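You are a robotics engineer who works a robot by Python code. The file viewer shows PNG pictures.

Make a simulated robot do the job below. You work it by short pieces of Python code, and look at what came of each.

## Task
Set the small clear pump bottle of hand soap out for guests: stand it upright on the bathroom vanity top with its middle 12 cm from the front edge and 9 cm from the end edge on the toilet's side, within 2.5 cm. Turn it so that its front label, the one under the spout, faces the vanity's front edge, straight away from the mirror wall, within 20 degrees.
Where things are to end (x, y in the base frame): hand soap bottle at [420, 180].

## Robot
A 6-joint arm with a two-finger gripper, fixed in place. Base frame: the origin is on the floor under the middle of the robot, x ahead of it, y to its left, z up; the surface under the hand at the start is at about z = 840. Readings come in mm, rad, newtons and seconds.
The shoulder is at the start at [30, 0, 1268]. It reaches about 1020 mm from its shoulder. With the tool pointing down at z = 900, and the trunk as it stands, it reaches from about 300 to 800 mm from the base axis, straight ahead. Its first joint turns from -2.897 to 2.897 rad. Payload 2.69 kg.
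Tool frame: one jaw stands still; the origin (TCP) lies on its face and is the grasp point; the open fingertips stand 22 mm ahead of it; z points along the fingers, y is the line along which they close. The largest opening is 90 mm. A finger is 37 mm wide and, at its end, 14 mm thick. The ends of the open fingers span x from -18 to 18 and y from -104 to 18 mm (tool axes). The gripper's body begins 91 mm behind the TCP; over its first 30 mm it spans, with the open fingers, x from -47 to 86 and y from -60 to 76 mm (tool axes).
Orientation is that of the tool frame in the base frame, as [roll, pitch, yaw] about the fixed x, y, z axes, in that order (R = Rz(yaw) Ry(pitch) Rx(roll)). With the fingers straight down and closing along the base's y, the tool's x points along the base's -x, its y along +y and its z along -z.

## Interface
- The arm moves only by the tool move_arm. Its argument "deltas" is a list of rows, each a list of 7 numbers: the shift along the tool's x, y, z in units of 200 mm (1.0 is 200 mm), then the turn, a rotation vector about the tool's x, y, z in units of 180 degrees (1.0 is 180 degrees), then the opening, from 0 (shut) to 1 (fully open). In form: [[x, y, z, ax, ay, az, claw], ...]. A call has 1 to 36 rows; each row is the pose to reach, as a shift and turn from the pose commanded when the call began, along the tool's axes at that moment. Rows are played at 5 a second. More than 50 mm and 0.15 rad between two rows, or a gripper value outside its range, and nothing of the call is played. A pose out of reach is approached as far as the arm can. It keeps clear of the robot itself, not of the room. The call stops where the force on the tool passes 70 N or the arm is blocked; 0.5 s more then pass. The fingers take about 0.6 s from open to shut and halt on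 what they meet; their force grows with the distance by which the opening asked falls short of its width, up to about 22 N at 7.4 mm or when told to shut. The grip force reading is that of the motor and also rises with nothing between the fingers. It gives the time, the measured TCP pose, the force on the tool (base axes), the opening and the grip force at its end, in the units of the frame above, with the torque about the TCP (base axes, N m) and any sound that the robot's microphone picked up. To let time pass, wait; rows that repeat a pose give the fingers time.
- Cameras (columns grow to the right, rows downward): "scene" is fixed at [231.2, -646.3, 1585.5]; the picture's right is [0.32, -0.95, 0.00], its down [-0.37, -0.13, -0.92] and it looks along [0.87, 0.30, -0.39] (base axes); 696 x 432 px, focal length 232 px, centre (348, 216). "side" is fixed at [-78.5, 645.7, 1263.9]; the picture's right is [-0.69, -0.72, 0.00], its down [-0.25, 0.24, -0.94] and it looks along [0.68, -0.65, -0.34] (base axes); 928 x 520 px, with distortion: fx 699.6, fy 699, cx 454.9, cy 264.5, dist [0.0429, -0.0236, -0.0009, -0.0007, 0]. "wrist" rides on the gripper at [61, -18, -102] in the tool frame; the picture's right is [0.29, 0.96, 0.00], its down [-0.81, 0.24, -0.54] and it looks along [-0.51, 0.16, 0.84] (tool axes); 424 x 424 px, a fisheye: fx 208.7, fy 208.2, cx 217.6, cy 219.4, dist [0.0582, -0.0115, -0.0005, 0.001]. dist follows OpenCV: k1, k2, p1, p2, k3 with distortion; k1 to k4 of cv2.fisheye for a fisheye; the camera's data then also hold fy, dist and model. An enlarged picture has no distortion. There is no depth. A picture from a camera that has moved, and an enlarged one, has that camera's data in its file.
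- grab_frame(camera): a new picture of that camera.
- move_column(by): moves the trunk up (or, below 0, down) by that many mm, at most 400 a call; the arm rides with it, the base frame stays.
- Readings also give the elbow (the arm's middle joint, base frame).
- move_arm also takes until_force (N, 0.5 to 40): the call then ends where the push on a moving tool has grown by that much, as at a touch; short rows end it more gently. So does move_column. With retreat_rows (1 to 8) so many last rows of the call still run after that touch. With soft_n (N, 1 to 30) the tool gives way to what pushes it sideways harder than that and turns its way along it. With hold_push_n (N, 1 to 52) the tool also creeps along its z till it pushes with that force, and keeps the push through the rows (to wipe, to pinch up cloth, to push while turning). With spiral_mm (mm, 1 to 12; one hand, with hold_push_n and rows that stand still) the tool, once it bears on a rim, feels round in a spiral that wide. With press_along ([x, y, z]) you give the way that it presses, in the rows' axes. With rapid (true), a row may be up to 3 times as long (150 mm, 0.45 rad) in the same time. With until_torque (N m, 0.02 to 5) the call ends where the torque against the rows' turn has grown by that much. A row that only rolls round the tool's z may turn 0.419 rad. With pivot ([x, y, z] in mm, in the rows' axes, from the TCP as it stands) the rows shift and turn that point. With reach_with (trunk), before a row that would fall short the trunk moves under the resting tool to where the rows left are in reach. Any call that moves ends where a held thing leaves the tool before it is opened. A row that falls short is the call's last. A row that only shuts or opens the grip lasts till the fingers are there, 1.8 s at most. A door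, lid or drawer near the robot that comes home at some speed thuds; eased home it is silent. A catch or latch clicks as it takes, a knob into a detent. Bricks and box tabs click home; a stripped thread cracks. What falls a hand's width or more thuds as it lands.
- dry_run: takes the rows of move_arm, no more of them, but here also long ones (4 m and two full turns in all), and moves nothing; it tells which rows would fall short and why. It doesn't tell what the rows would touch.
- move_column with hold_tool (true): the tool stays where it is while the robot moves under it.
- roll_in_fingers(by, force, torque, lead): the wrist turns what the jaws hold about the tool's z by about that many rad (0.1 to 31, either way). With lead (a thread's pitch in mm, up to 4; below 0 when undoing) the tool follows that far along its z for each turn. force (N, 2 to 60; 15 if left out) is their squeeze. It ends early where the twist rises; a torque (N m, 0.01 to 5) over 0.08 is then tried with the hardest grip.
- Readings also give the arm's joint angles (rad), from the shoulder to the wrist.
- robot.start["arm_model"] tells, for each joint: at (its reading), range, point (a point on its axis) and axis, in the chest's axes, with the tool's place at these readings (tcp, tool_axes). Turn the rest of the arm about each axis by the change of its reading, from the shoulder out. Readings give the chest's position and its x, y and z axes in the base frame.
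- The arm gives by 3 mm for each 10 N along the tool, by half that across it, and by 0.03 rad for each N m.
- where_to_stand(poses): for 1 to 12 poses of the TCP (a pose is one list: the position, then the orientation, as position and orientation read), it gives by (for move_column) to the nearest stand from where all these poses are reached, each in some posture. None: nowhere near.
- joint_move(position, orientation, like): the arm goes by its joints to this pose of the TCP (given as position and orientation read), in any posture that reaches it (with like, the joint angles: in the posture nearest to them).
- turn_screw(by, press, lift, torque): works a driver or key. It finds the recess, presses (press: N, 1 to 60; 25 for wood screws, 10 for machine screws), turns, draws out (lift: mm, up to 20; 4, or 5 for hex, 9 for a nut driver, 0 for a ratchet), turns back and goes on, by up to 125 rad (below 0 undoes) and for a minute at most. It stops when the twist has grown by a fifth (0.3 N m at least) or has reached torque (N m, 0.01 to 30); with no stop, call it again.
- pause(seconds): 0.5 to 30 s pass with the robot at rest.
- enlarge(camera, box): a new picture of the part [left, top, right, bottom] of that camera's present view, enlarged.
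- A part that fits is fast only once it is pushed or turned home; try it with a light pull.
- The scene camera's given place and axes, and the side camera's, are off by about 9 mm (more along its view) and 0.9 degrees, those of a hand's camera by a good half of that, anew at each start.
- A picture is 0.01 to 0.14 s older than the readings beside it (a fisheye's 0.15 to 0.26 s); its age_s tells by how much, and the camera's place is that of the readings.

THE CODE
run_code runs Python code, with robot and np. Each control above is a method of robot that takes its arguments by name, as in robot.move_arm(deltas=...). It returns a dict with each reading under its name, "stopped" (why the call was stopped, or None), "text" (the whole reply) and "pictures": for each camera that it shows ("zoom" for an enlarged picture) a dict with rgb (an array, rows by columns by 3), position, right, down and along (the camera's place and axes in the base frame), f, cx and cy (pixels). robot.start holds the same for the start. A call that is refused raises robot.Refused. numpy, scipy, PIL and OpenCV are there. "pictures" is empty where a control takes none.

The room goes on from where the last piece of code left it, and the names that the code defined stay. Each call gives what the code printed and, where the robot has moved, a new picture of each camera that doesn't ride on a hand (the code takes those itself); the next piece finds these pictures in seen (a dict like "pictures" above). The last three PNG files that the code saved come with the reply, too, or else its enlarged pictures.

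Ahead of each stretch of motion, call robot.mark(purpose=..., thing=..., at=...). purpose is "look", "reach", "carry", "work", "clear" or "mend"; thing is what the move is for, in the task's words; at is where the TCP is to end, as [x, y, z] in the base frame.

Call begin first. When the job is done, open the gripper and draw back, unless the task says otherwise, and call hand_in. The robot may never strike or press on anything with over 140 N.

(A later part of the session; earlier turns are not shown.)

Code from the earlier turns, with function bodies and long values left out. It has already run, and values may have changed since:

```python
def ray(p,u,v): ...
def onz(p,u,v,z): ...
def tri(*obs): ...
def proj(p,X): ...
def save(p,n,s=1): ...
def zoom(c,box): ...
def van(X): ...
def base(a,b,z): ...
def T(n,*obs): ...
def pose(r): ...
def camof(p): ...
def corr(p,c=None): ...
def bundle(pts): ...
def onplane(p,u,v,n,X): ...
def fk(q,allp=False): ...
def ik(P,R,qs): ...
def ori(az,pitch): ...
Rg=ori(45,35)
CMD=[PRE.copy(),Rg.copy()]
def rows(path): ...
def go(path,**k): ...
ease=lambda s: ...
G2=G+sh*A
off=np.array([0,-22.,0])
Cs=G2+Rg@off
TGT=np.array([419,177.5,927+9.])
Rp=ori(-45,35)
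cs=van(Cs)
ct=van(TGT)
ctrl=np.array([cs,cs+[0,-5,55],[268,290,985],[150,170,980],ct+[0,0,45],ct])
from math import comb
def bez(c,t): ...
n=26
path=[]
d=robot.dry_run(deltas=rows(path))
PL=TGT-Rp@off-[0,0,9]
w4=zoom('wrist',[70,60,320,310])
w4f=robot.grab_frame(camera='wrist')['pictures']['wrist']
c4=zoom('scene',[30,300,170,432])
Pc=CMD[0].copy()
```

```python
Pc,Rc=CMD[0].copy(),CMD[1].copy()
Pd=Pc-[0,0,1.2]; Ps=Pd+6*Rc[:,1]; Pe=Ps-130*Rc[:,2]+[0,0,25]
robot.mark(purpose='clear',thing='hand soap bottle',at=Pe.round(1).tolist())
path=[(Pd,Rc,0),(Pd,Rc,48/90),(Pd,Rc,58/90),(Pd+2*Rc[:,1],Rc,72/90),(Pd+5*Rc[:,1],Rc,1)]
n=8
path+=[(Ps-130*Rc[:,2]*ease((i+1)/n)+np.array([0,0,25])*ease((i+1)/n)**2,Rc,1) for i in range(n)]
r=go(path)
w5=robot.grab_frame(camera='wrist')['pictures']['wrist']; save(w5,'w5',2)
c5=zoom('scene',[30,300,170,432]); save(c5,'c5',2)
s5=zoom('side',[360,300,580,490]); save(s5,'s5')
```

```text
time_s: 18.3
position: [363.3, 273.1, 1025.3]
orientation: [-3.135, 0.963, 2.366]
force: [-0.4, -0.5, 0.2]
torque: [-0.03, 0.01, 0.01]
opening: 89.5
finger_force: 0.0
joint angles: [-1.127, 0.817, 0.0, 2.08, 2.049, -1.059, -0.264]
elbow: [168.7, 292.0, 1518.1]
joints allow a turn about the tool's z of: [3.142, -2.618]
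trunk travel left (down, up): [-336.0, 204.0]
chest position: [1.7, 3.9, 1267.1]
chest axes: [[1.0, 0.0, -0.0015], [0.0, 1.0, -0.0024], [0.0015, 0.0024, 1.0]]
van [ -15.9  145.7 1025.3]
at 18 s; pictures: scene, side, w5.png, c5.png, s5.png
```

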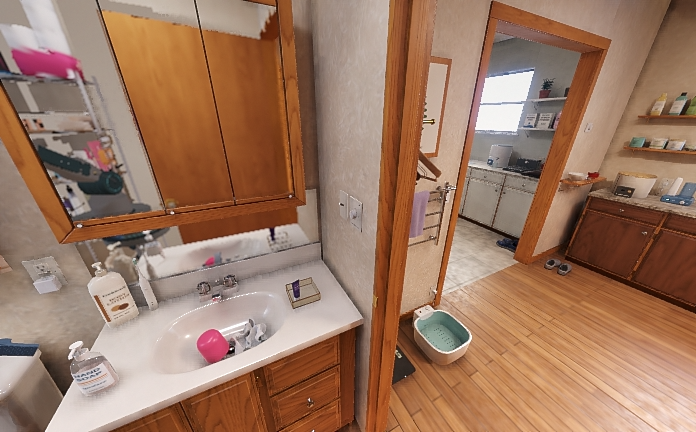

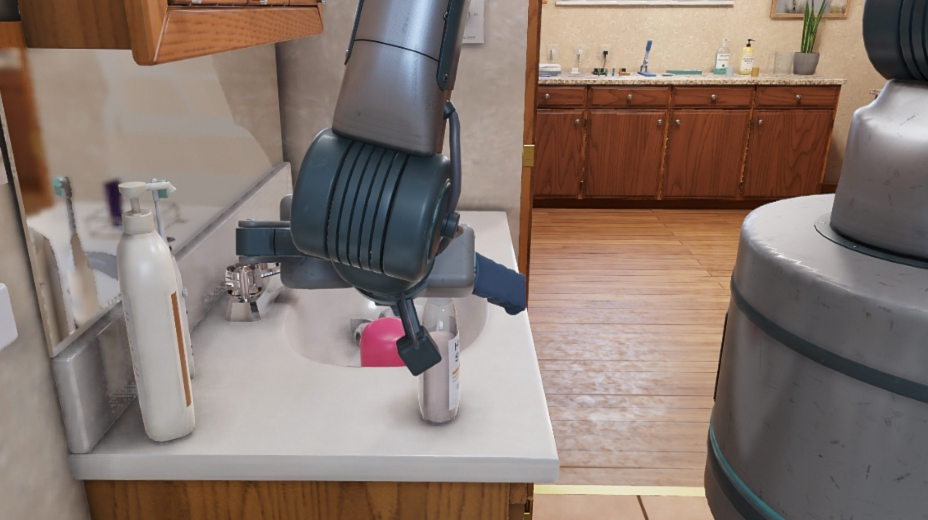

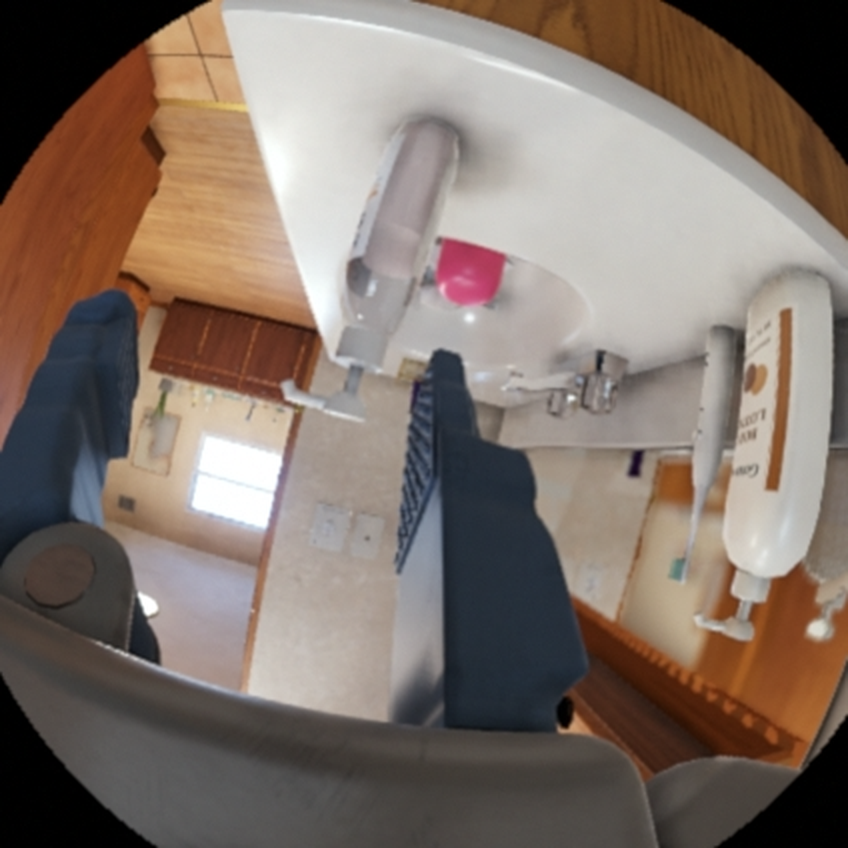

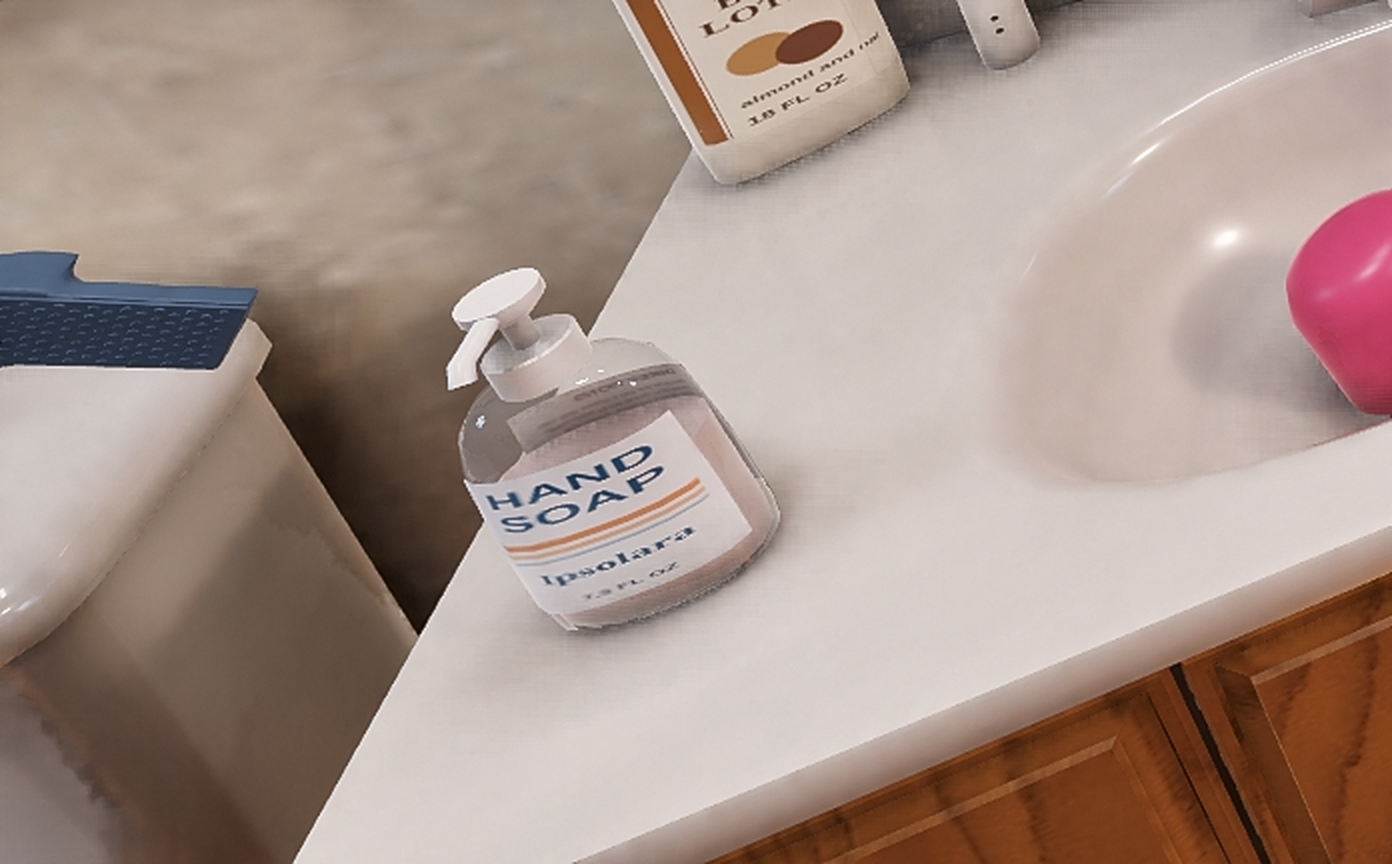

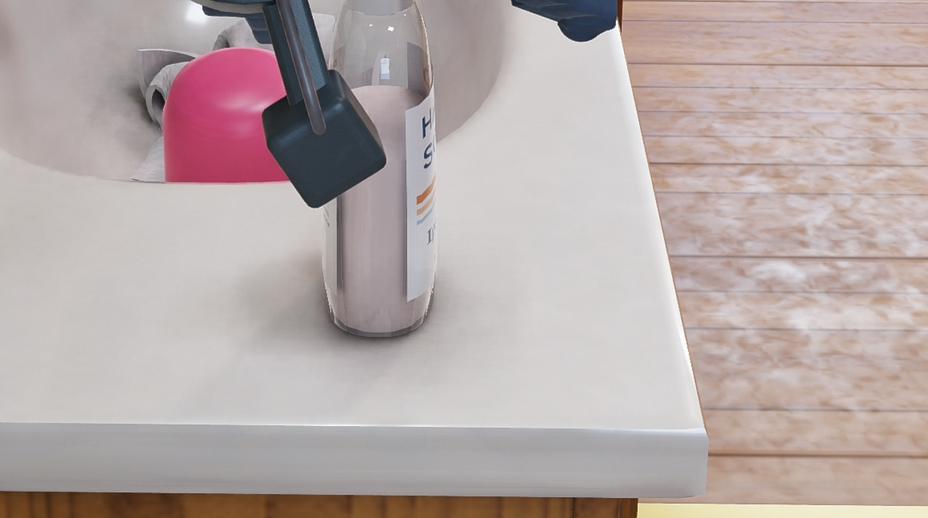

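```python
h=T('head',(corr(c5),498/2,296/2),(corr(w5),343/2,415/2))
s=T('spout',(corr(c5),462/2,368/2),(corr(w5),287/2,394/2))
print('spout heading',np.degrees(np.arctan2(*(s-h)[[1,0]])))
print('front edge',[van(onz(corr(c5),u/2,v/2,837)) for u,v in ((580,860),(1380,528))],[van(onz(corr(s5),u,v,837)) for u,v in ((708,436),(630,75))])
print('end edge',[van(onz(corr(c5),u/2,v/2,837)) for u,v in ((295,860),(690,155))],[van(onz(corr(s5),u,v,837)) for u,v in ((380,430),)])
l1=onz(corr(c5),472/2,488/2,938);l2=onz(corr(c5),671/2,410/2,938);print('label top',van(l1),van(l2))
```

```text
head [ 421.2  170.9 1018.8] [  97.3  114.4 1018.8] [1.2, 1.2]
spout [ 398.4  146.2 1015.7] [  98.6   80.8 1015.7] [0.3, 0.3]
spout heading -132.70938995736148
front edge [array([105.6,  -5.8, 837. ]), array([379.7,  -2.9, 837. ])] [array([  3.7,  -6.6, 837. ]), array([312. ,  -5.5, 837. ])]
end edge [array([  6.8,  43.1, 837. ]), array([  7.3, 415.6, 837. ])] [array([  5.2, 113.7, 837. ])]
label top [ 68.5  99.3 938. ] [127.5 107.  938. ]
at 18 s; pictures: none, as the robot has not moved
```

Request:
hand_in()

```text
Handed in.
```

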